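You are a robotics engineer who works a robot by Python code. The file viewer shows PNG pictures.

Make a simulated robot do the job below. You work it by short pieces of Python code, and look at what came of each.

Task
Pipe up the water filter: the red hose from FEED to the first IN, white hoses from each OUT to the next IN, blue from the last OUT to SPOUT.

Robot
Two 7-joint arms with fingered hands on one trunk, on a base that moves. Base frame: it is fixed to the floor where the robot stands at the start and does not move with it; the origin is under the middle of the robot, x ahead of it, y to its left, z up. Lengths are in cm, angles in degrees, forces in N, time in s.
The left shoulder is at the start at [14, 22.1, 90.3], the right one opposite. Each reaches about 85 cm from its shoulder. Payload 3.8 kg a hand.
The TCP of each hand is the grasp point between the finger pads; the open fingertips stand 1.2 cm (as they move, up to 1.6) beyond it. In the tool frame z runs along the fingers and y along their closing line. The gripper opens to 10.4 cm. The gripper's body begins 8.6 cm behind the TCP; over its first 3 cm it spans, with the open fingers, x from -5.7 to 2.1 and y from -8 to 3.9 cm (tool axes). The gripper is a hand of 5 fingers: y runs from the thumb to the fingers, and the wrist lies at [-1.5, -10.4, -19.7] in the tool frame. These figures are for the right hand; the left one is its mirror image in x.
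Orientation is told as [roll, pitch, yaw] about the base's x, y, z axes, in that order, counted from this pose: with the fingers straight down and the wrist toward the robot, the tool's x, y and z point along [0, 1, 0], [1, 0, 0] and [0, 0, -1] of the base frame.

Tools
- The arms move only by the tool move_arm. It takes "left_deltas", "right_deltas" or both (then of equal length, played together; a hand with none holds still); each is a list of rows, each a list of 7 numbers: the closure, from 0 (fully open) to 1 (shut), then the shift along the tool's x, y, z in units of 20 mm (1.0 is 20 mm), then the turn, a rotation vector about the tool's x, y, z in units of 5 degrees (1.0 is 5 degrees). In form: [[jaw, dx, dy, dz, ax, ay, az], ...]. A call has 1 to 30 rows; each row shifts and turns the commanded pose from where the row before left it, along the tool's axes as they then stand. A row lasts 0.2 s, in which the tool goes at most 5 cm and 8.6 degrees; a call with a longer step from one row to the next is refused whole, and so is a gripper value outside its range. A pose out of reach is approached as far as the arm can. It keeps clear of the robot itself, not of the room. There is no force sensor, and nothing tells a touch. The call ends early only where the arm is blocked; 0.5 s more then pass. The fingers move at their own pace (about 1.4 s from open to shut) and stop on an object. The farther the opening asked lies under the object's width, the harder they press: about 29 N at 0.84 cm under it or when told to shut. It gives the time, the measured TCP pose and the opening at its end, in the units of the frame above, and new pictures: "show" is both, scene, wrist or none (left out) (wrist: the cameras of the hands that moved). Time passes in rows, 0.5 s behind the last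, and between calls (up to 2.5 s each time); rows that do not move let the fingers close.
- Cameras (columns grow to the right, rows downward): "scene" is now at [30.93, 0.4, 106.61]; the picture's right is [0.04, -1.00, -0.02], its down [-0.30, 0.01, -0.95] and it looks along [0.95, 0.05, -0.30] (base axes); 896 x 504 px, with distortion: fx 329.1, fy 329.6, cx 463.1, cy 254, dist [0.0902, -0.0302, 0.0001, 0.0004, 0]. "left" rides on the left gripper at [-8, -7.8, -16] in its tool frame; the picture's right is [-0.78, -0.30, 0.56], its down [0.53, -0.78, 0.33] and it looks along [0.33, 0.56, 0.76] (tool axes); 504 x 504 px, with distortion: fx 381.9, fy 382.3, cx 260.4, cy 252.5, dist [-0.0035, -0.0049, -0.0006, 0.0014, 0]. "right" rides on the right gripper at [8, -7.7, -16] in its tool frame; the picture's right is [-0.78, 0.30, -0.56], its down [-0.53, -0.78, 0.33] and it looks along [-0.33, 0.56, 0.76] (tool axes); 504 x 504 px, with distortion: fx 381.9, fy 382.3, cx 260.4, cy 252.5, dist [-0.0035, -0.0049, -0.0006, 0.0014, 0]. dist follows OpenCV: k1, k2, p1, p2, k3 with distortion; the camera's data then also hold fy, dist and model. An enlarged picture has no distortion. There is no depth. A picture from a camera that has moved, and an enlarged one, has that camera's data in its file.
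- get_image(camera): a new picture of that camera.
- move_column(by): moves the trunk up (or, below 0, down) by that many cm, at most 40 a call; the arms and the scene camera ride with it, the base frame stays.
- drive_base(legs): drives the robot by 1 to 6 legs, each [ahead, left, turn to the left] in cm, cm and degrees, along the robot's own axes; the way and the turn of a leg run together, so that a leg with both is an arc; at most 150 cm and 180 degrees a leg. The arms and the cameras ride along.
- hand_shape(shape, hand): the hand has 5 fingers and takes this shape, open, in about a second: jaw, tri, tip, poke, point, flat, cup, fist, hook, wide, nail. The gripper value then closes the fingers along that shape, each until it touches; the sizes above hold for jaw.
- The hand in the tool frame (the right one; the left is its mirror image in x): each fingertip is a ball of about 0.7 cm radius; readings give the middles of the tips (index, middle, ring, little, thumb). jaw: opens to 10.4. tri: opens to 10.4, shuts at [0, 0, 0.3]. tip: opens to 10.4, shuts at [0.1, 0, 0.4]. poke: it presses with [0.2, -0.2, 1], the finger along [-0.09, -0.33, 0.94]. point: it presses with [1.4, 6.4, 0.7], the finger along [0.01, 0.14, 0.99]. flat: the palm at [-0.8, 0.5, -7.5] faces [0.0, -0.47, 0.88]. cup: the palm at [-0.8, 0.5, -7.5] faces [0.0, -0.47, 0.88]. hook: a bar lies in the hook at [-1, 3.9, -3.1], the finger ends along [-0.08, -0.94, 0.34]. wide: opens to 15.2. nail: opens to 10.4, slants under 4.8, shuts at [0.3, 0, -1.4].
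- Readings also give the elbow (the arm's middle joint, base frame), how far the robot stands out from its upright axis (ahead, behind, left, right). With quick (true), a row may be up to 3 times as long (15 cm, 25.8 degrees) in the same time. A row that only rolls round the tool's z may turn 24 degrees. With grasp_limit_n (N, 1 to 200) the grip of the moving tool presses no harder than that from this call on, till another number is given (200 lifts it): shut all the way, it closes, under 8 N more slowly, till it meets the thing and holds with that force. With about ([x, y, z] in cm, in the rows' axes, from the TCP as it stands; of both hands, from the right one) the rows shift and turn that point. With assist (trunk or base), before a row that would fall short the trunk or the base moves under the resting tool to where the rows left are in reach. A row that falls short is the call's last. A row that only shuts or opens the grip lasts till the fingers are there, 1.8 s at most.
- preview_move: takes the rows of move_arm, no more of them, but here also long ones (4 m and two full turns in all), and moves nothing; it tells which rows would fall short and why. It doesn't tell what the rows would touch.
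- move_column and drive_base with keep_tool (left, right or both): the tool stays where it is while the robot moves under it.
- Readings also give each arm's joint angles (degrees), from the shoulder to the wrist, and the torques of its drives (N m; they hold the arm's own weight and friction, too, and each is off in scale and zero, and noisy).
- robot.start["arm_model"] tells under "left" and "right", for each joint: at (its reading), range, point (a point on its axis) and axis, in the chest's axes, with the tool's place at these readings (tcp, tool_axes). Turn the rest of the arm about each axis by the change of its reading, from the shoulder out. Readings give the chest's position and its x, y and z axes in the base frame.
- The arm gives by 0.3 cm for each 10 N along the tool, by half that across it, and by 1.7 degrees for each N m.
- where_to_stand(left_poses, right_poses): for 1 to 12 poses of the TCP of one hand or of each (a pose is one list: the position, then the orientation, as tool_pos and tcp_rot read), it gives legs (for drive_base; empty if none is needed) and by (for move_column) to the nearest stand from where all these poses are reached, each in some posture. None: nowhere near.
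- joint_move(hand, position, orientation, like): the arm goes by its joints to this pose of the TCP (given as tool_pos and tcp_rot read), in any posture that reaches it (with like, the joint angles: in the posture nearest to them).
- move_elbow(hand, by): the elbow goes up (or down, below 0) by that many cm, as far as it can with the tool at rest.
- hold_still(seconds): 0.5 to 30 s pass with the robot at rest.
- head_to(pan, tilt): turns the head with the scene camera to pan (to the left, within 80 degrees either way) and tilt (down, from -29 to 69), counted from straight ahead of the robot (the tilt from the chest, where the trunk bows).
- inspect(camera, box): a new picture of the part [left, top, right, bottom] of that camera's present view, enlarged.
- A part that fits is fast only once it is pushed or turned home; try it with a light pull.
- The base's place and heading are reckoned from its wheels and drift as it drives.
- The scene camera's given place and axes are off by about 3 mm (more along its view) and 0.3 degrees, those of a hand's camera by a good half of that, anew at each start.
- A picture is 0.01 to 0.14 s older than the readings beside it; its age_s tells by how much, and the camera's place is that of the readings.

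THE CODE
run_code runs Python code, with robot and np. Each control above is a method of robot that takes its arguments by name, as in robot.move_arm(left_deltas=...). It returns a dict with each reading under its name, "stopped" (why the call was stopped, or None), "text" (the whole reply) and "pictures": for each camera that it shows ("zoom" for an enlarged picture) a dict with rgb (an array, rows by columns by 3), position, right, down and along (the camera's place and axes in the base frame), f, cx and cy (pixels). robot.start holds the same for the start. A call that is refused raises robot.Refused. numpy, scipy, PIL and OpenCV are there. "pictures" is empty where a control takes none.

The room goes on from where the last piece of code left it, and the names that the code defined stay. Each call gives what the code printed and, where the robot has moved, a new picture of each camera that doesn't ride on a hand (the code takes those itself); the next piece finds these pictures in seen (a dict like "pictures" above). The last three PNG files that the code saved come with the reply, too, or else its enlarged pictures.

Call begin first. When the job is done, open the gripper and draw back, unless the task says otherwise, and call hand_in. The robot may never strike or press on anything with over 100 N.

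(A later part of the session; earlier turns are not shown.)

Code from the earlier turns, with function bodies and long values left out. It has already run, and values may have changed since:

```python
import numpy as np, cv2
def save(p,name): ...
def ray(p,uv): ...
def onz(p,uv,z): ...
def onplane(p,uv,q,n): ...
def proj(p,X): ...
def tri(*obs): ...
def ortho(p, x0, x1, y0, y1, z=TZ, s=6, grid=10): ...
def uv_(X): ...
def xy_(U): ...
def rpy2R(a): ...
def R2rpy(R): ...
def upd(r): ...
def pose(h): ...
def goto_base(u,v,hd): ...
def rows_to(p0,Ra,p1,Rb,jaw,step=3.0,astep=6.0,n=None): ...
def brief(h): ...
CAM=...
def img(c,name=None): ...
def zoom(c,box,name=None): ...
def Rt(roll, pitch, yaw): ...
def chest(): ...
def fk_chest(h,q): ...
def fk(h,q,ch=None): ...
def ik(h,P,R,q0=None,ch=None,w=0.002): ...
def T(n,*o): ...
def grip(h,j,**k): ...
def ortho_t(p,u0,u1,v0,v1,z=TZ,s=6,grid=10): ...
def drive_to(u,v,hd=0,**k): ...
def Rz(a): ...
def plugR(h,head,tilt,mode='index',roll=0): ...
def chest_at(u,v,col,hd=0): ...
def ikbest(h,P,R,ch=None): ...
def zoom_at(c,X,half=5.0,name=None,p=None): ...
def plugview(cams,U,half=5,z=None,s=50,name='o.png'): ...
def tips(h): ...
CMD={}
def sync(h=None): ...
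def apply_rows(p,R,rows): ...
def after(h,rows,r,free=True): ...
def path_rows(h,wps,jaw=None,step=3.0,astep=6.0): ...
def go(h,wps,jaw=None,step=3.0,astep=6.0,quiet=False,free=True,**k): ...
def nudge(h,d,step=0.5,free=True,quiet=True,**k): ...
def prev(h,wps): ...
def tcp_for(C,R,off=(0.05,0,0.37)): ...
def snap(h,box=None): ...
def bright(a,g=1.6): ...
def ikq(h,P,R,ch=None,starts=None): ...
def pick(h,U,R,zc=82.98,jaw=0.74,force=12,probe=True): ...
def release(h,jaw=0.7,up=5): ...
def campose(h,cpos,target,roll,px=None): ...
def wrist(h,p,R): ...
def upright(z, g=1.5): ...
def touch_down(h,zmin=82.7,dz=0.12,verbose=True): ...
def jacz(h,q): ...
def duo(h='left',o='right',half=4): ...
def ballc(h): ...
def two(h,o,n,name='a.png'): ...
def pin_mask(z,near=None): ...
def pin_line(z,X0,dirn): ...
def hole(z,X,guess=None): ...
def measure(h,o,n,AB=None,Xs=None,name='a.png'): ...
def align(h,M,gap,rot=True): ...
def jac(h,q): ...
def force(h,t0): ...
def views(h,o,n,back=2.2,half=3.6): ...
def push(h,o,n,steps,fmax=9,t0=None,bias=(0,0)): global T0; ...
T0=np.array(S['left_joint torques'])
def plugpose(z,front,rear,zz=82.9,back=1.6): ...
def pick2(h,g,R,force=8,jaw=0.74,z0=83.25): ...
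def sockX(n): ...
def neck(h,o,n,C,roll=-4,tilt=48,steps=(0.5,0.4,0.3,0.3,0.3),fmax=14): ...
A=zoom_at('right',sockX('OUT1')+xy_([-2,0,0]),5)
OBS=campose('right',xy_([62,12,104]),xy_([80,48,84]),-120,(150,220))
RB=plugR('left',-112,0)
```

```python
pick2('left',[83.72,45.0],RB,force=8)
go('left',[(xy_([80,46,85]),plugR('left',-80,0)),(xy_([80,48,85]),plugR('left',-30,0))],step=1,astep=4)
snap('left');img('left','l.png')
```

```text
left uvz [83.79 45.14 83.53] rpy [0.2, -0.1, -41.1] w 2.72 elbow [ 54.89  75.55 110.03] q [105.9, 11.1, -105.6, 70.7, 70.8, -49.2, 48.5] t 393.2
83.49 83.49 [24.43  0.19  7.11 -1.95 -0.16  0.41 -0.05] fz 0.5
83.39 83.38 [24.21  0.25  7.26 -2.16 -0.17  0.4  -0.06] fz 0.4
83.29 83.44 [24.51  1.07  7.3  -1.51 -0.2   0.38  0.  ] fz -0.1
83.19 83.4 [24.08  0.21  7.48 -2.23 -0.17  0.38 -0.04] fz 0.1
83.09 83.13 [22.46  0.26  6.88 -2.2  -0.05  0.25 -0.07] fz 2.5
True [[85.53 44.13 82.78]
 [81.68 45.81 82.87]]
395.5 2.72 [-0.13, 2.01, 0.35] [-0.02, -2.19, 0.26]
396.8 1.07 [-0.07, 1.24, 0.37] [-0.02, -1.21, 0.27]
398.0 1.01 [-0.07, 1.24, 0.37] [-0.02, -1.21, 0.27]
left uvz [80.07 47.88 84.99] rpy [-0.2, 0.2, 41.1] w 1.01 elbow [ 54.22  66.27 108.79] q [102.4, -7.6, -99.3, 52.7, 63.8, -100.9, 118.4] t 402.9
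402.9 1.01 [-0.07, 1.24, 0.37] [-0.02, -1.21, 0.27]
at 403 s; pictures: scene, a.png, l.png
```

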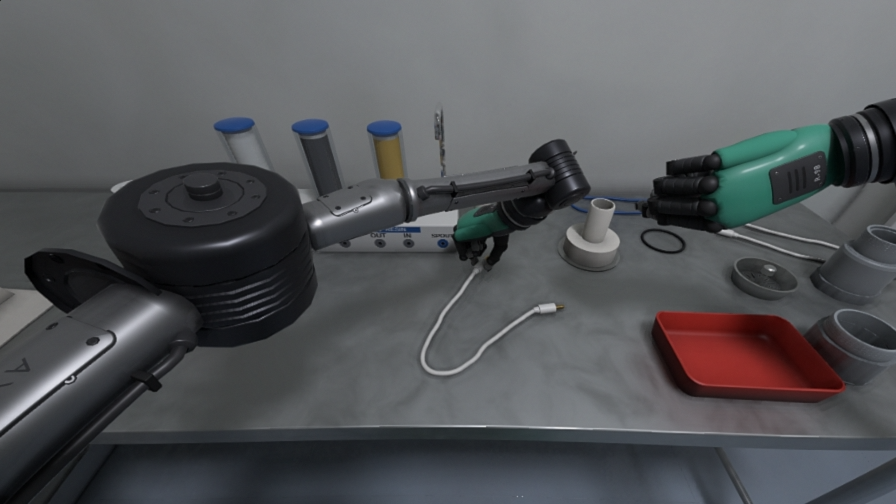

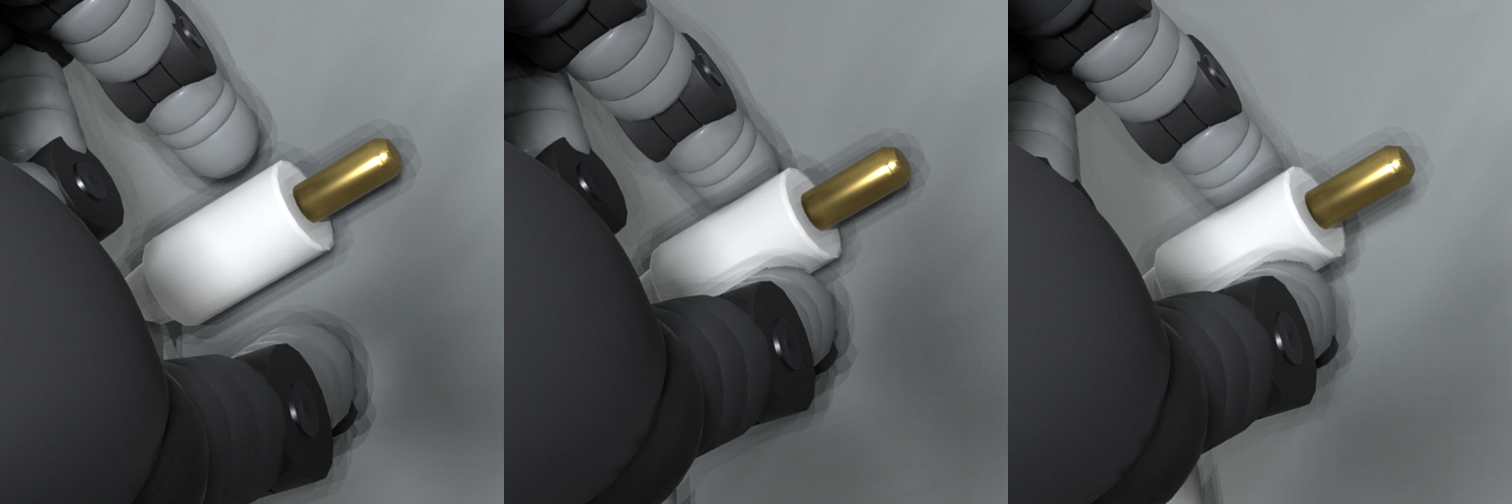

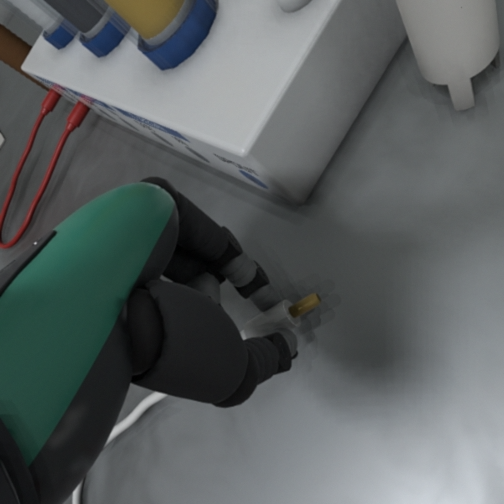

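```python
go('left',[(xy_([74,52,85.5]),plugR('left',-30,0)),(xy_([72,66,85.5]),plugR('left',-20,0)),(xy_([73,74,85.5]),plugR('left',-10,0)),(xy_([76.5,77,84.5]),plugR('left',-5,0))],step=1.2,astep=4)
snap('left')
nudge('left',[0,0,-1.3],step=0.5,free=False)
release('left',0.72,up=4)
RB=plugR('left',10,35)
go('left',[(xy_([76,77,89]),RB)])
Zs=plugview(['left'],[77,77],half=5,s=50,name='o2.png',z=82.9)
```

```text
left uvz [76.46 76.97 84.72] rpy [0.0, 0.1, 65.9] w 1.01 elbow [ 50.34  88.57 112.39] q [112.2, 36.9, -111.6, 87.7, 72.3, -100.6, 133.6] t 409.6
409.6 1.01 [-0.07, 1.24, 0.37] [-0.02, -1.21, 0.27]
left uvz [76.17 76.99 89.03] rpy [-35.2, -0.2, 81.1] w 3.03 elbow [ 47.94  91.8  110.87] q [108.4, 45.3, -105.0, 109.1, 50.3, -107.7, 172.3] t 415.3
at 415 s; pictures: scene, o2.png
```

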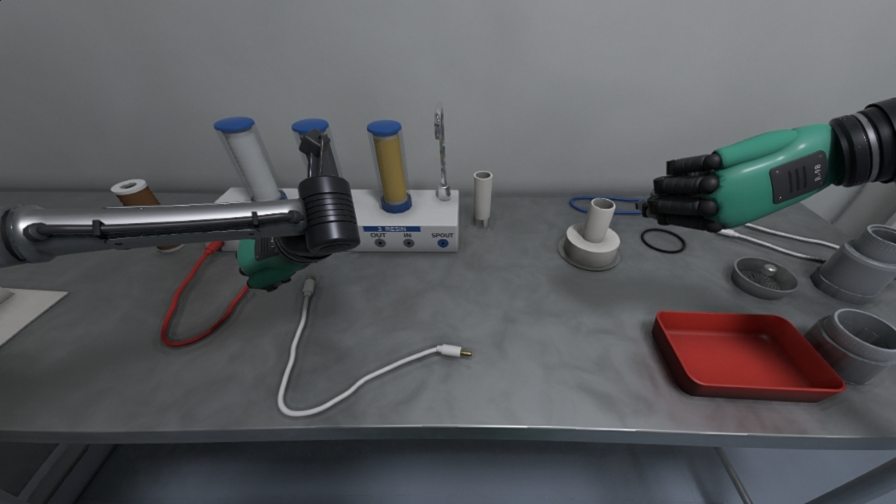

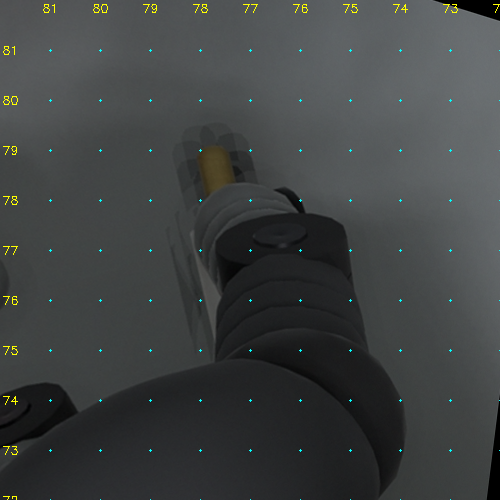

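```python
def hover(h,g,hd,tilt,mode='index',H=5.5):
    R=plugR(h,hd,tilt,mode);P=xy_([g[0],g[1],82.9]);cam=R@CAM[h][0];cam=cam/cam[2]*H
    return P+cam,R
go('left',[hover('left',[76.2,77.3],0,32)])
OBS=campose('right',xy_([68,36,96]),xy_([82,85,85]),-120,(150,220));go('right',[OBS])
Zs=plugview(['left','scene'],[77,77],half=5,s=50,name='o2.png',z=82.9)
```

```text
left uvz [75.58 74.83 88.49] rpy [-32.1, -0.3, 70.9] w 3.03 elbow [ 47.48  92.01 110.5 ] q [108.5, 46.8, -105.1, 112.8, 48.9, -103.1, 165.0] t 416.1
right uvz [75.23 53.81 98.88] rpy [-74.5, 5.1, 114.5] w 0.93 elbow [ 47.07   9.43 101.58] q [79.6, 46.5, -67.0, 104.5, 122.8, -36.2, -132.3] t 418.3
at 418 s; pictures: scene, o2.png
```

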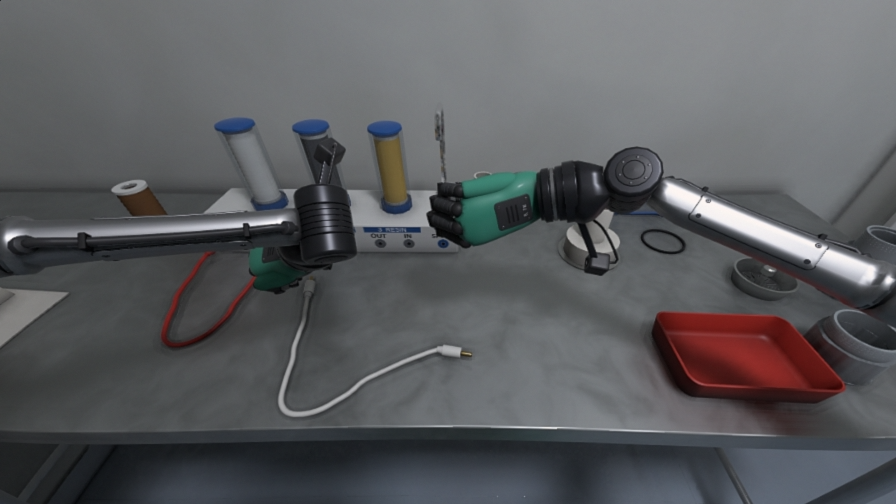

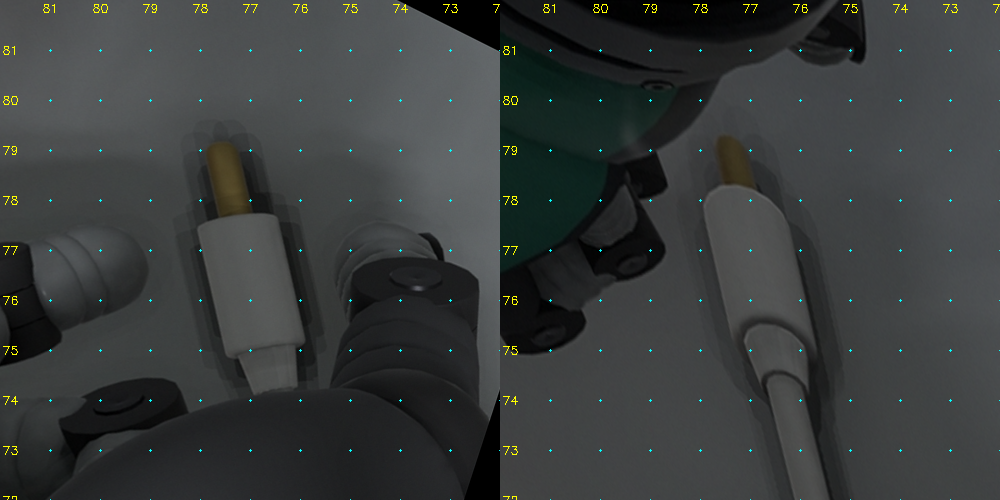

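```python
RB=plugR('left',9,30)
print(prev('left',[(xy_([76,77,83.3]),RB)]))
pick2('left',[76.0,76.95],RB,force=8)
R1_=plugR('left',0,30)
go('left',[(xy_([77,79,89]),R1_),(xy_([78.5,91,89]),R1_),(xy_([79.8,91.2,85.0]),R1_)],step=1.0,astep=4)
M=measure('left','right','OUT1',name='b.png')
```

```text
every row is in reach
left uvz [75.75 76.96 83.5 ] rpy [-30.0, 0.1, 80.1] w 2.54 elbow [ 48.57  91.03 108.69] q [103.0, 43.8, -106.5, 105.1, 50.0, -103.3, 171.1] t 420.6
83.42 83.4 [19.53  0.07  6.99 -0.7  -0.51 -0.32  0.01] fz 0.2
83.32 83.39 [19.34  0.62  6.91 -0.22 -0.49 -0.38 -0.01] fz 0.5
83.22 83.35 [17.8   0.19  6.94 -0.73 -0.3  -0.16 -0.05] fz 2.4
True [[75.62 78.95 82.97]
 [76.23 74.92 83.14]]
422.4 2.59 [0.01, 2.01, 0.43] [-0.05, -2.07, 0.28]
423.1 1.26 [0.03, 1.2, 0.46] [0.05, -1.63, 0.3]
424.3 1.19 [-0.15, 1.13, 0.37] [0.05, -1.57, 0.23]
left uvz [79.84 91.03 85.02] rpy [-29.6, 0.0, 71.0] w 1.19 elbow [ 41.46  97.45 109.81] q [107.4, 62.2, -109.3, 100.0, 43.6, -82.3, 146.5] t 429.3
hole [86.28 91.19 84.28] [0.18, 0.18] tip [83.2  91.24 84.48] [0.18, 0.18] hole-tip [ 3.08 -0.05 -0.2 ] yaw 1.2 pitch(up) 1.9 tip-ball [ 3.19  0.31 -0.25] w 1.19
at 429 s; pictures: scene, a.png, b.png
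```

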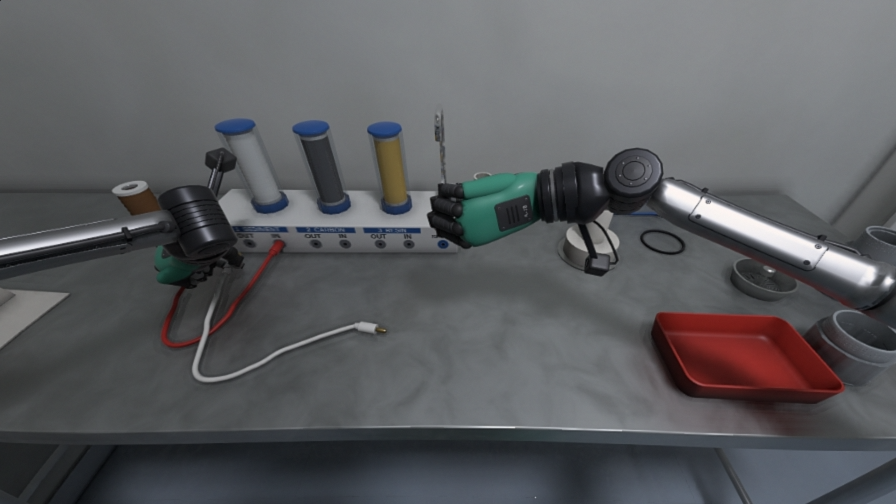

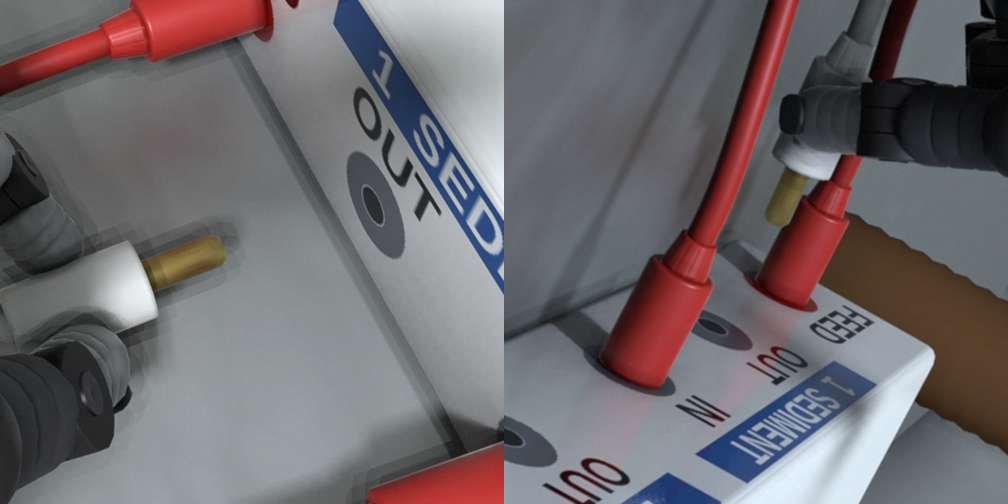

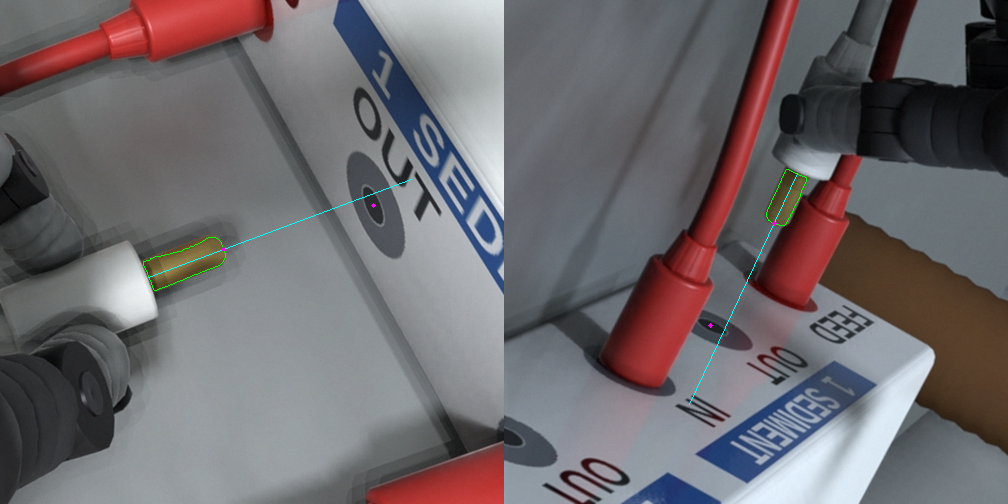

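```python
align('left',M,0.7)
M=measure('left','right','OUT1')
```

```text
hole [86.1  91.66 84.11] [0.16, 0.16] tip [85.67 91.35 84.35] [0.14, 0.14] hole-tip [ 0.43  0.31 -0.24] yaw 2.4 pitch(up) 1.1 tip-ball [ 3.26  0.21 -0.2 ] w 1.19
at 430 s; pictures: scene, a.png
```

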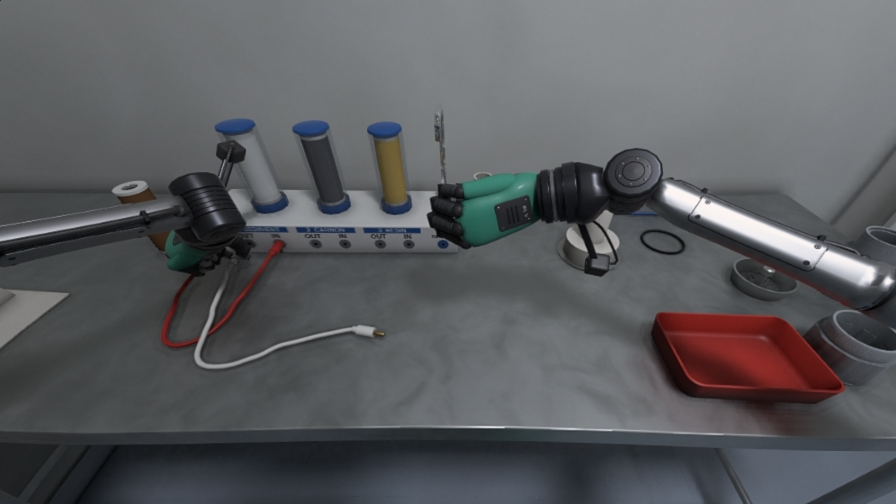

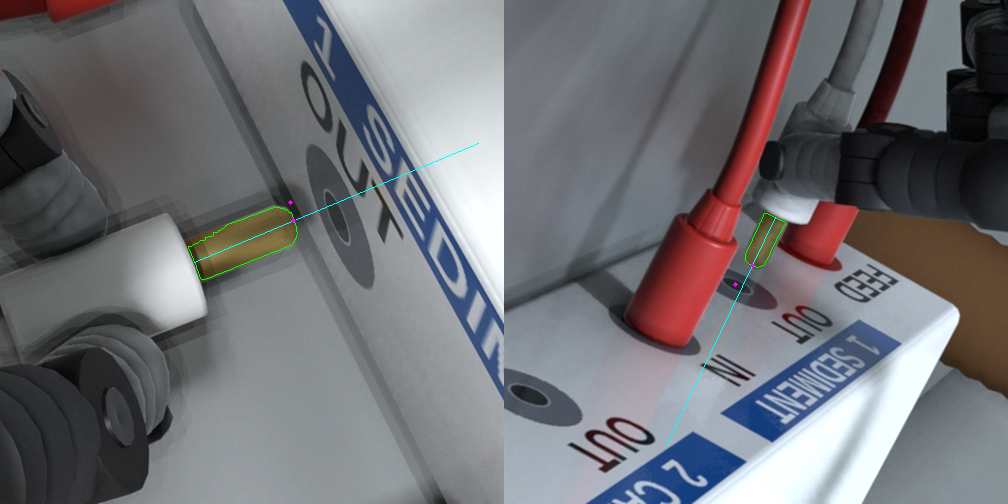

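```python
def manual(M,ha,hb):
    Xh,e=tri((M['A'],ha),(M['B'],hb));M['Xh']=Xh;print('hole',uv_(Xh),e,'hole-tip',uv_(Xh-M['Xt']));return M
M=manual(M,(339,216),(237,289))
def hole(z,X,guess=None,rad=0.9):
    g=np.array(guess if guess is not None else proj(z,X),float);sc=z['f']/((X-z['position'])@z['along'])
    G=cv2.GaussianBlur(z['rgb'].astype(np.float32).max(2),(0,0),0.8)
    eu,ez=xy_([0,1,0]),np.array([0,0,1.]);c0=proj(z,X);Jm=np.array([proj(z,X+eu*.3)-c0,proj(z,X+ez*.3)-c0]).T/.3
    th=np.linspace(0,2*np.pi,40,endpoint=False);ring=np.stack([np.cos(th),np.sin(th)])
    R_=int(rad*sc);xs,ys=np.meshgrid(np.arange(-R_,R_+1)+g[0],np.arange(-R_,R_+1)+g[1])
    def samp(r):
        o=Jm@(ring*r);return np.stack([cv2.remap(G,(xs+o[0,k]).astype(np.float32),(ys+o[1,k]).astype(np.float32),cv2.INTER_LINEAR,borderMode=cv2.BORDER_REPLICATE) for k in range(40)])
    inner=(samp(0.15)+samp(0.3))/2;outer=samp(0.43);a,b=samp(0.95),samp(1.3)
    c1=np.clip((outer-inner)/(outer+inner+10),-.15,.15);c2=np.clip((b-a)/(a+b+10),-.15,.15)
    sc_=np.mean(c1,0)+np.percentile(c1,25,axis=0)+np.mean(c2,0)
    sc_=cv2.GaussianBlur(sc_,(0,0),1);i,j=np.unravel_index(np.argmax(sc_),sc_.shape)
    return np.array([xs[i,j],ys[i,j]])
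print(hole(M['A'],sockX('OUT1')),hole(M['B'],sockX('OUT1')))
align('left',M,0.4,rot=False)
M=measure('left','right','OUT1')
```

```text
hole [86.27 91.14 84.44] [0.13, 0.13] hole-tip [ 0.6  -0.21  0.09]
[336.94 217.03] [231.51 285.02]
hole [86.24 91.13 84.29] [0.14, 0.14] tip [85.83 91.06 84.37] [0.14, 0.14] hole-tip [ 0.41  0.08 -0.07] yaw 1.1 pitch(up) 1.3 tip-ball [ 3.2   0.11 -0.28] w 1.19
at 431 s; pictures: scene, a.png
```

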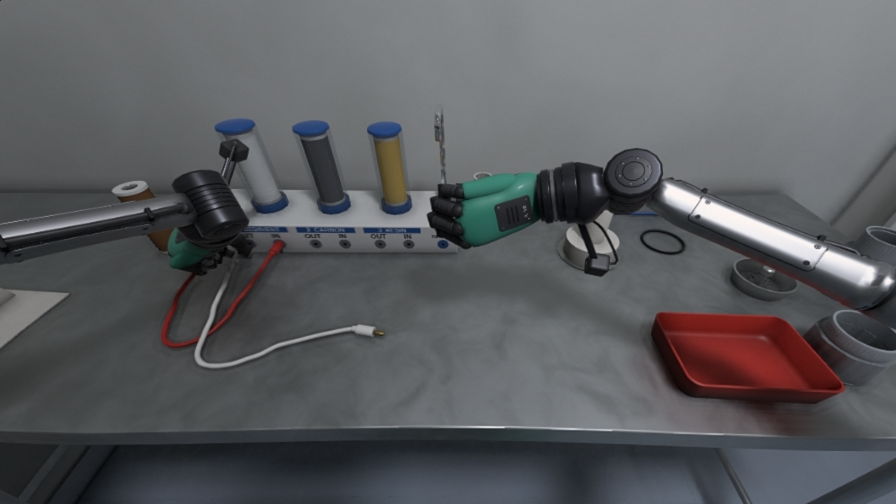

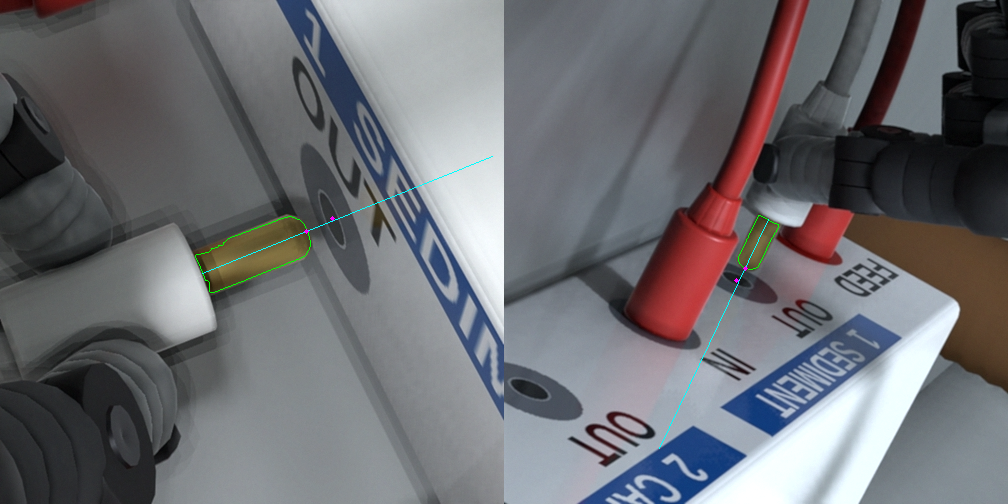

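```python
AXIS=(uv_(CMD['left'][0]+CMD['left'][1]@np.array([0,0,0.35])));print(AXIS)
push('left','right','OUT1',[0.6,0.25],fmax=3)
grip('left',1.0,grasp_limit_n=16)
push('left','right','OUT1',[0.25,0.25,0.25],fmax=5,t0=T0)
```

```text
[82.59 91.   84.67]
cmd [83.03 91.   84.98] meas [83.04 90.92 85.05] F [ 0.25 -0.18 -0.57] w 1.19 [-0.15, 1.13, 0.37] [0.05, -1.57, 0.23]
cmd [83.28 91.   84.98] meas [83.28 91.06 84.87] F [ 0.61 -0.39 -0.25] w 1.19 [-0.15, 1.13, 0.37] [-0.06, -1.45, 0.18]
cmd [83.53 91.   84.98] meas [83.46 91.   85.04] F [ 2.93  0.07 -0.61] w 0.93 [-0.11, 0.97, 0.38] [-0.12, -1.42, 0.36]
cmd [83.78 91.   84.98] meas [83.55 91.05 85.04] F [ 4.35 -0.35 -0.09] w 0.89 [-0.11, 0.97, 0.38] [-0.12, -1.42, 0.36]
cmd [84.03 91.   84.98] meas [83.8  91.12 84.93] F [ 2.75 -0.82  0.27] w 0.88 [-0.11, 0.97, 0.38] [-0.12, -1.42, 0.36]
at 436 s; pictures: scene, a.png
```

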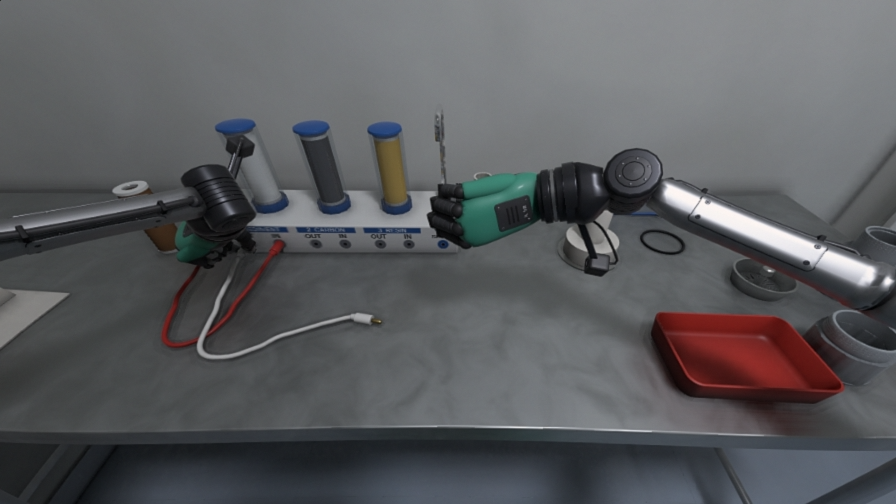

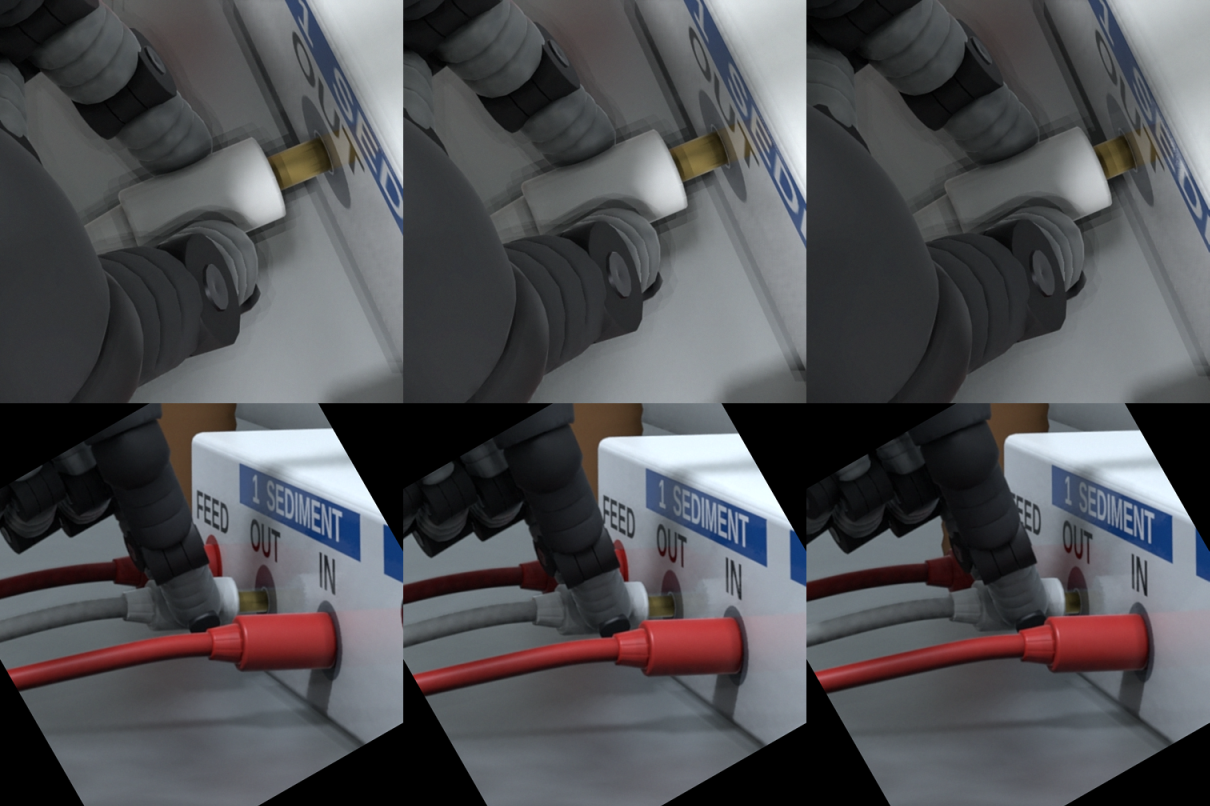

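```python
neck('left','right','OUT1',[82.2,90.88,84.1],steps=(0.5,0.35,0.3,0.3),fmax=13)
```

```text
left uvz [81.91 90.75 84.32] rpy [-48.1, 3.9, 71.0] w 2.8 elbow [ 40.22  98.18 108.  ] q [102.0, 65.3, -109.6, 103.6, 27.1, -72.9, 166.5] t 439.6
0.04 [-0.05, 0.75, 0.43] [0.33, -0.79, 0.36]
cmd [82.41 90.81 84.25] meas [82.1  91.   84.13] F [ 5.27 -0.29  1.95] w 0.0 [-0.12, 0.71, 0.33] [0.33, -0.79, 0.36]
cmd [82.76 90.76 84.22] meas [82.24 90.81 84.19] F [9.98 0.14 2.32] w 0.0 [-0.1, 0.79, 0.38] [0.33, -0.79, 0.36]
cmd [83.06 90.73 84.19] meas [82.28 91.06 84.08] F [11.88  0.01  2.87] w 0.0 [-0.1, 0.79, 0.38] [0.33, -0.79, 0.36]
cmd [83.36 90.69 84.16] meas [82.86 90.81 83.84] F [8.34 0.08 6.73] w 0.07 [-0.21, 0.38, 0.3] [0.27, -0.07, -0.01]
at 445 s; pictures: scene, b.png, a.png
```

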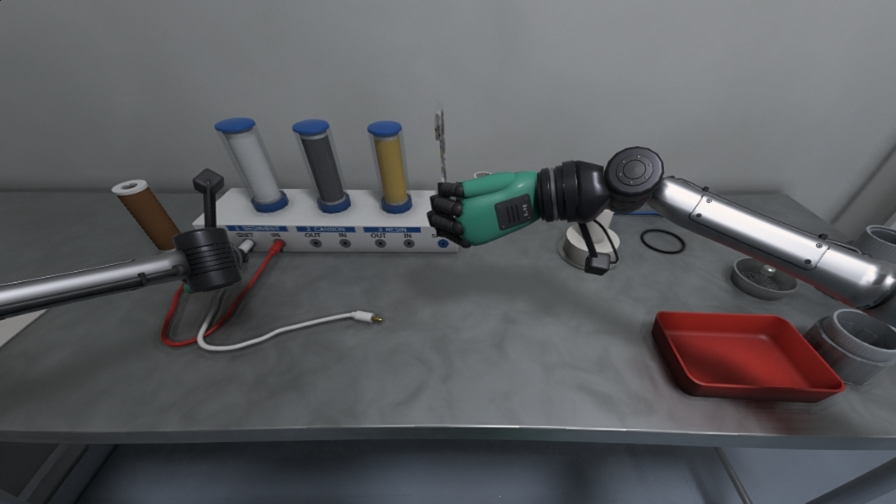

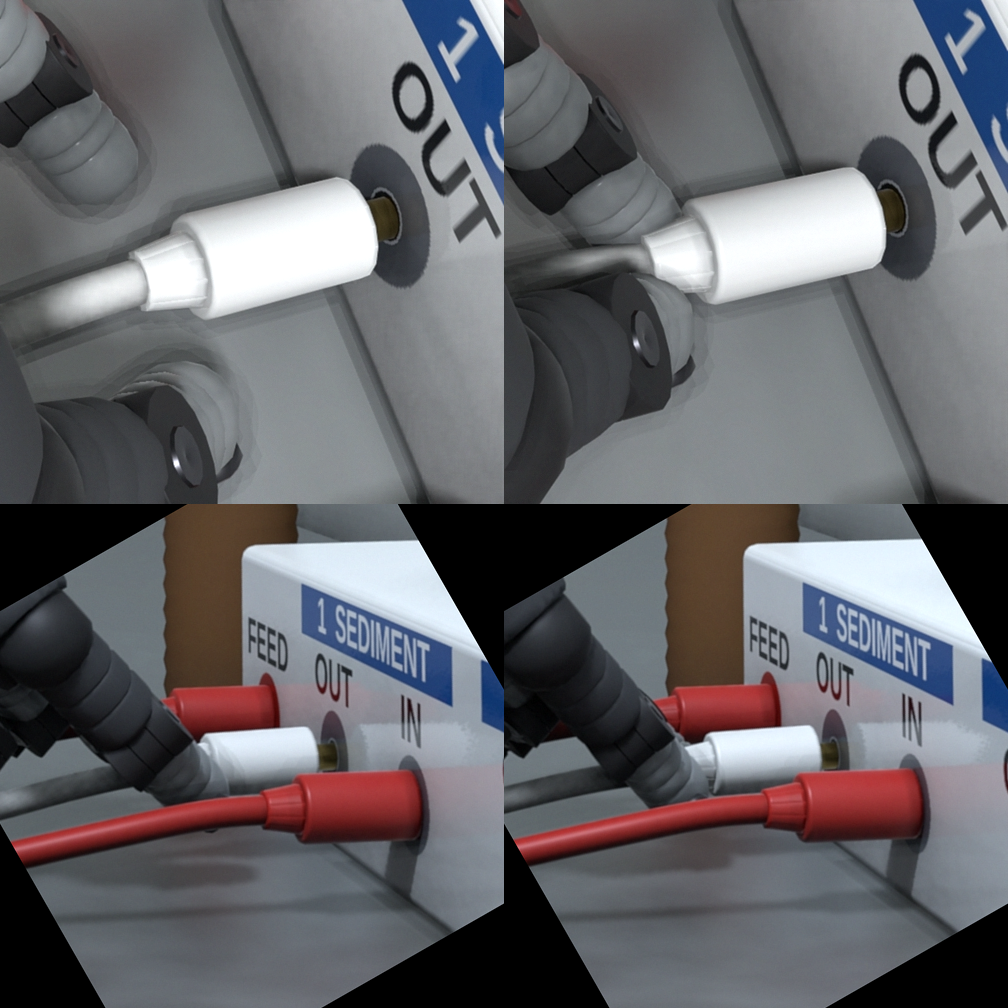

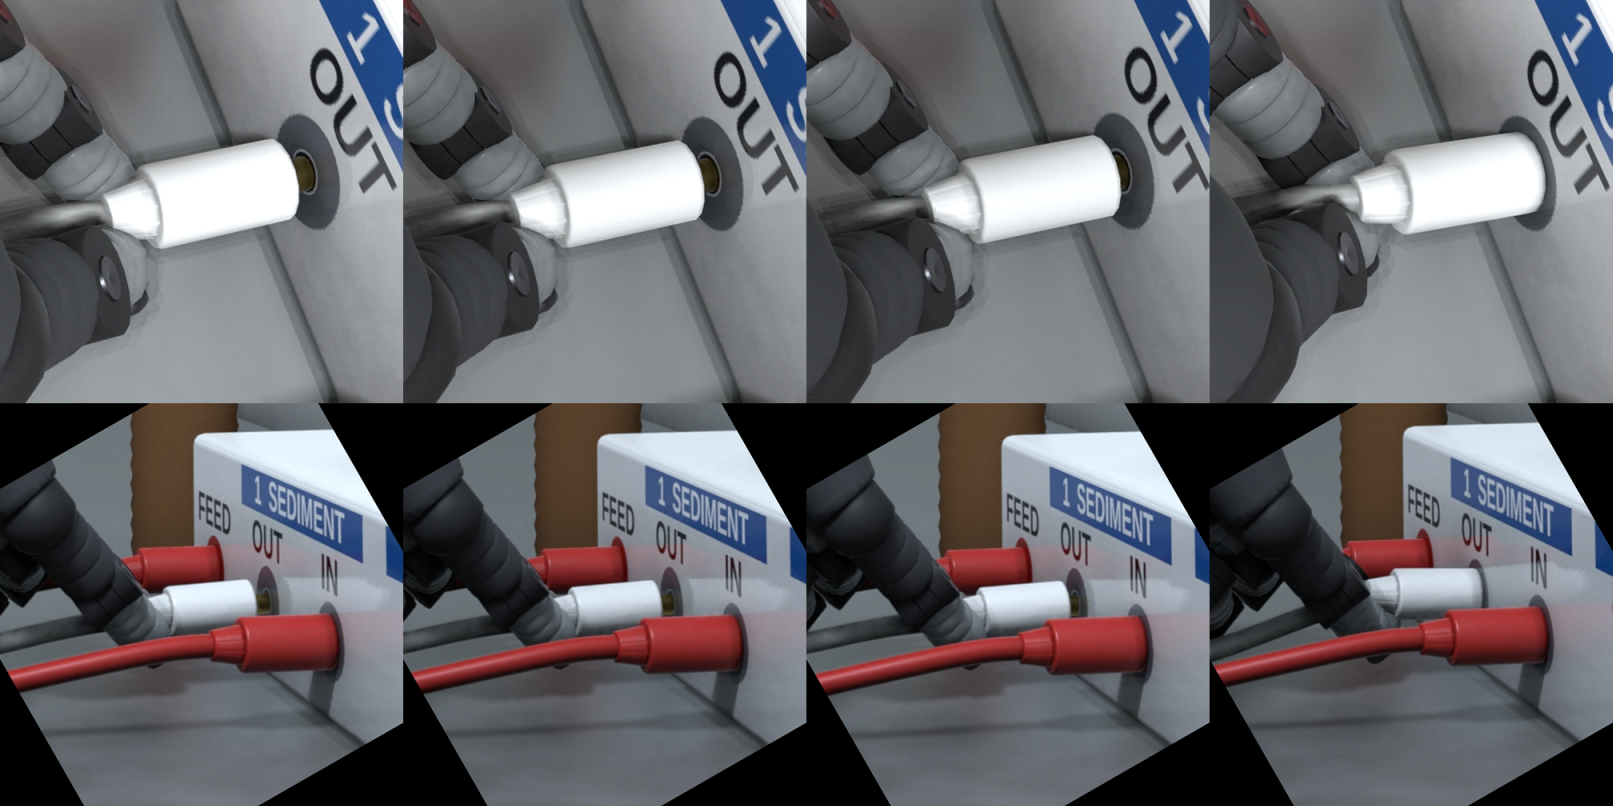

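```python
nudge('left',[-0.5,0.1,0],step=0.25,free=False,jaw=0.75)
neck('left','right','OUT1',[82.75,90.9,84.3],steps=(0.45,0.25),fmax=9)
```

```text
left uvz [82.45 90.95 84.48] rpy [-48.0, 3.9, 71.0] w 2.63 elbow [ 40.47  98.16 108.07] q [101.5, 64.7, -108.5, 102.4, 27.5, -72.7, 165.8] t 447.6
0.01 [-0.09, 0.76, 0.48] [0.02, -0.99, 0.34]
cmd [82.91 90.87 84.45] meas [82.48 91.09 84.43] F [ 6.83  0.22 -0.15] w 0.01 [-0.09, 0.61, 0.48] [0.02, -0.99, 0.34]
cmd [83.16 90.84 84.42] meas [82.59 91.22 84.38] F [9.75 0.06 0.42] w 0.01 [-0.09, 0.61, 0.48] [0.02, -0.99, 0.34]
at 451 s; pictures: scene, b.png, a.png
```

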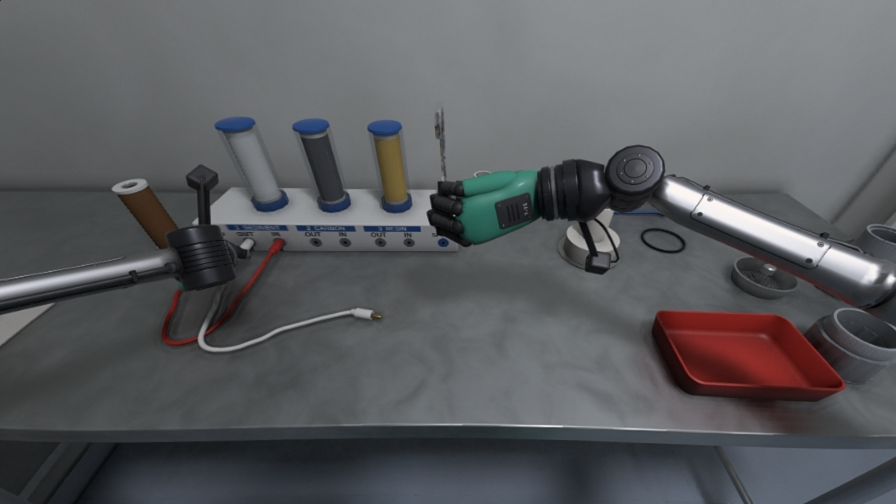

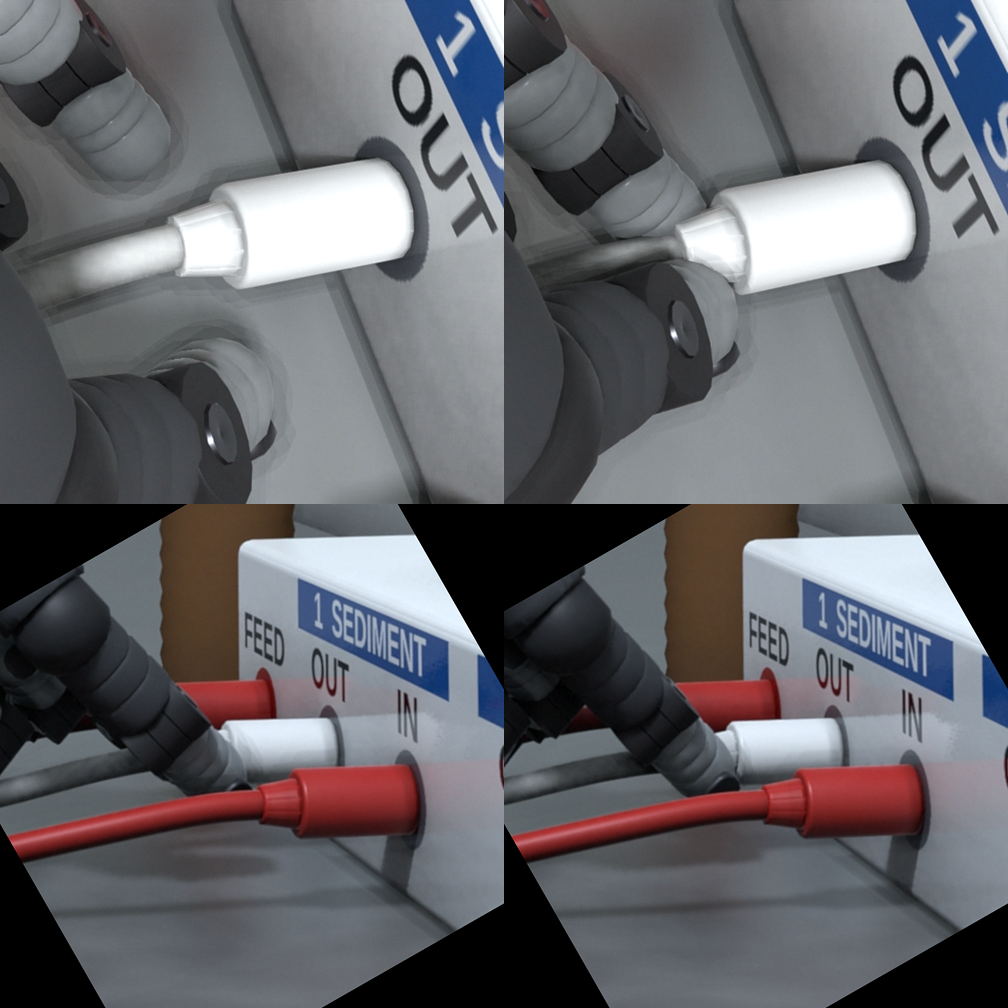

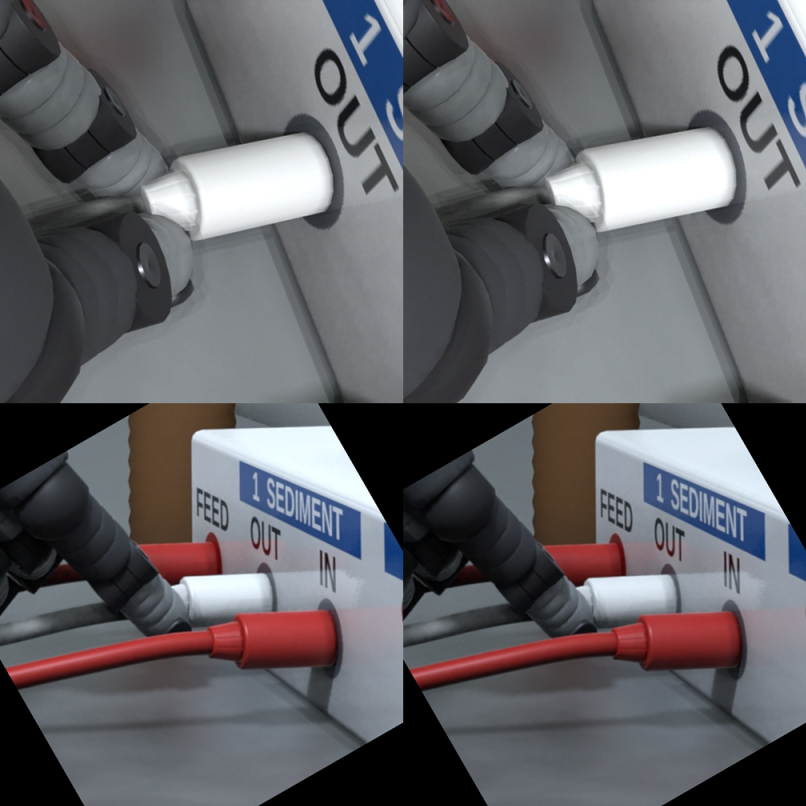

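```python
def unload(h,d=0.7):
    nudge(h,[-d,0.08*(1 if h=='left' else -1),0.05],step=0.3,free=False);grip(h,0.73);nudge(h,[-1,0,4.5],step=1.0)
unload('left',0.6)
OBS=campose('right',xy_([68,22,97]),xy_([82,72,85]),-120,(150,220));print(uv_(OBS[0]),uv_(wrist('right',*OBS)));go('right',[OBS])
g=uv_(onz(img('scene'),(365,314),82.9));print(g)
go('left',[(xy_([75,80,93]),plugR('left',-40,35)),hover('left',g,-105,35)])
Zs=plugview(['left','scene'],g,half=5,s=50,name='o2.png',z=82.9)
```

```text
[75.14 39.95 99.52] [ 68.52  20.12 107.36]
right uvz [75.28 40.12 99.51] rpy [-74.2, 5.5, 115.0] w 0.93 elbow [ 40.31   3.94 102.64] q [70.6, 63.0, -54.8, 103.0, 139.1, -51.8, -148.7] t 456.2
[70.89 66.33 82.9 ]
left uvz [68.83 67.81 88.43] rpy [-34.9, 0.1, -34.0] w 2.92 elbow [ 35.03 100.29 109.35] q [107.4, 76.5, -105.7, 115.8, 105.3, -33.4, 24.6] t 460.5
at 461 s; pictures: scene, o2.png
```

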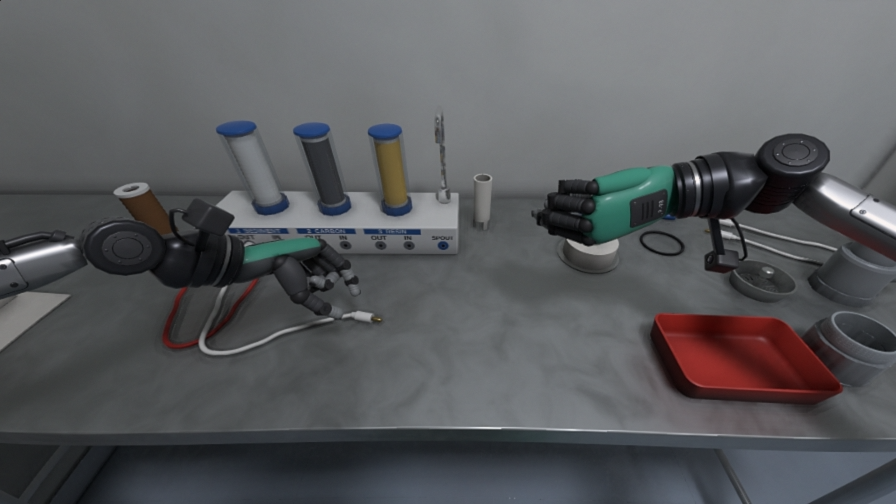

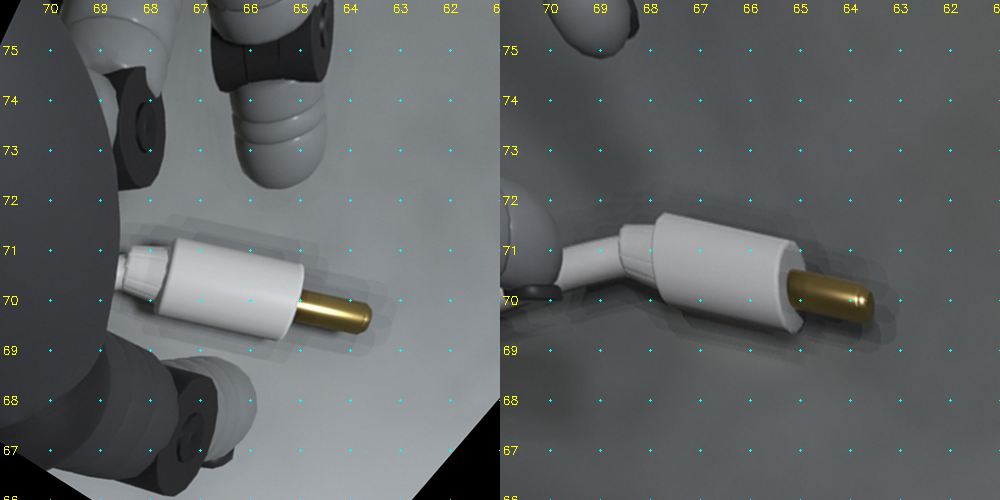

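```python
RB=plugR('left',-102,33)
pick2('left',[70.28,66.7],RB,force=8)
R1_=plugR('left',0,33)
print(prev('left',[(xy_([75,68,85.5]),plugR('left',-50,33)),(xy_([79.8,73.5,85.0]),R1_),(xy_([84,73.5,85.0]),R1_),(xy_([82,73.5,84.4]),plugR('left',0,48,roll=-4))]))
go('left',[(xy_([75,68,85.5]),plugR('left',-50,33)),(xy_([79.8,73.6,85.0]),R1_)],step=1.0,astep=4)
M=measure('left','right','IN2',name='b.png')
```

```text
left uvz [70.35 67.03 83.42] rpy [-33.2, -0.3, -30.9] w 2.69 elbow [ 37.21  99.87 109.  ] q [107.5, 71.6, -113.1, 113.7, 94.2, -25.3, 34.2] t 464.3
83.4 83.37 [14.94 -0.4   7.85 -0.16  0.36  0.7  -0.07] fz 1.4
True [[72.2  66.41 83.02]
 [68.19 67.29 83.08]]
465.4 2.69 [0.0, 1.9, 0.43] [-0.02, -2.21, 0.34]
466.9 1.04 [-0.14, 1.34, 0.35] [-0.03, -1.11, 0.32]
468.1 1.01 [-0.14, 1.34, 0.35] [-0.04, -0.97, 0.32]
every row is in reach
left uvz [79.61 73.64 84.97] rpy [-32.8, -0.2, 71.2] w 1.0 elbow [ 49.51  89.64 107.42] q [99.6, 40.4, -100.6, 101.4, 42.8, -100.5, 162.7] t 473.7
hole [86.34 73.78 84.32] [0.21, 0.21] tip [83.09 73.92 84.14] [0.21, 0.21] hole-tip [ 3.25 -0.14  0.18] yaw -1.9 pitch(up) 0.9 tip-ball [ 3.29  0.38 -0.55] w 1.0
at 474 s; pictures: scene, a.png, b.png
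```

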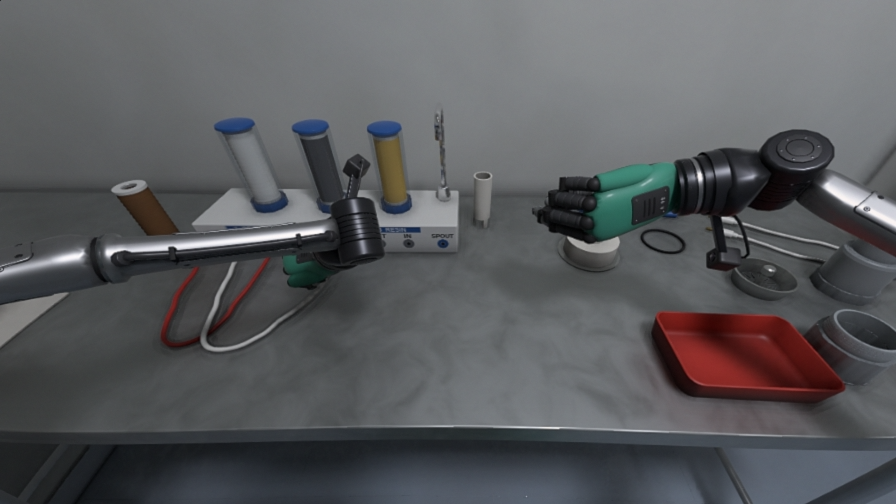

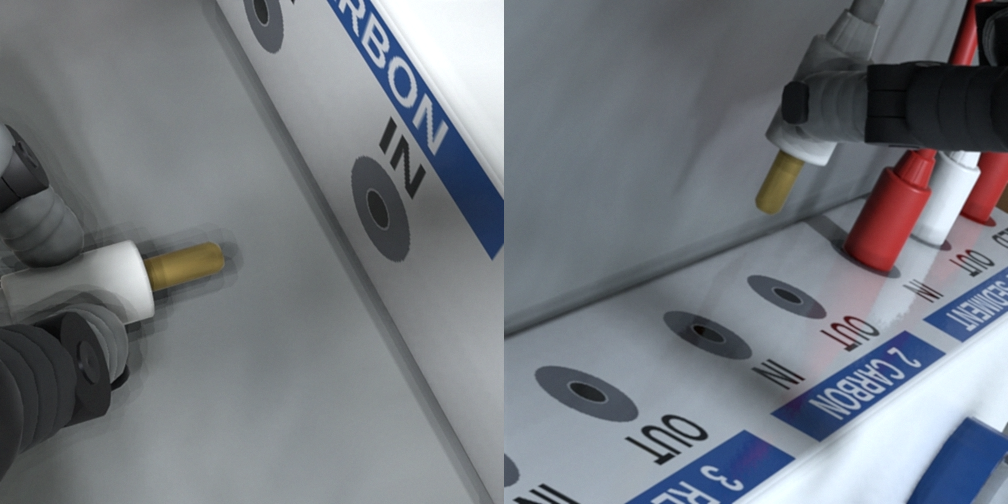

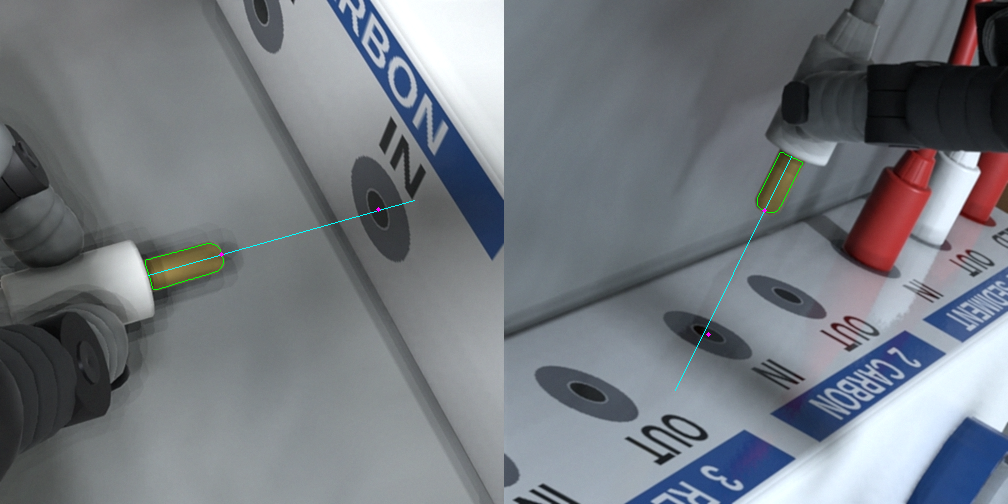

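```python
align('left',M,0.5)
M=measure('left','right','IN2')
```

```text
hole [86.23 73.69 84.3 ] [0.12, 0.12] tip [85.77 73.77 84.36] [0.14, 0.14] hole-tip [ 0.46 -0.08 -0.06] yaw 0.2 pitch(up) 0.1 tip-ball [ 3.01  0.35 -0.74] w 1.0
at 475 s; pictures: scene, a.png
```

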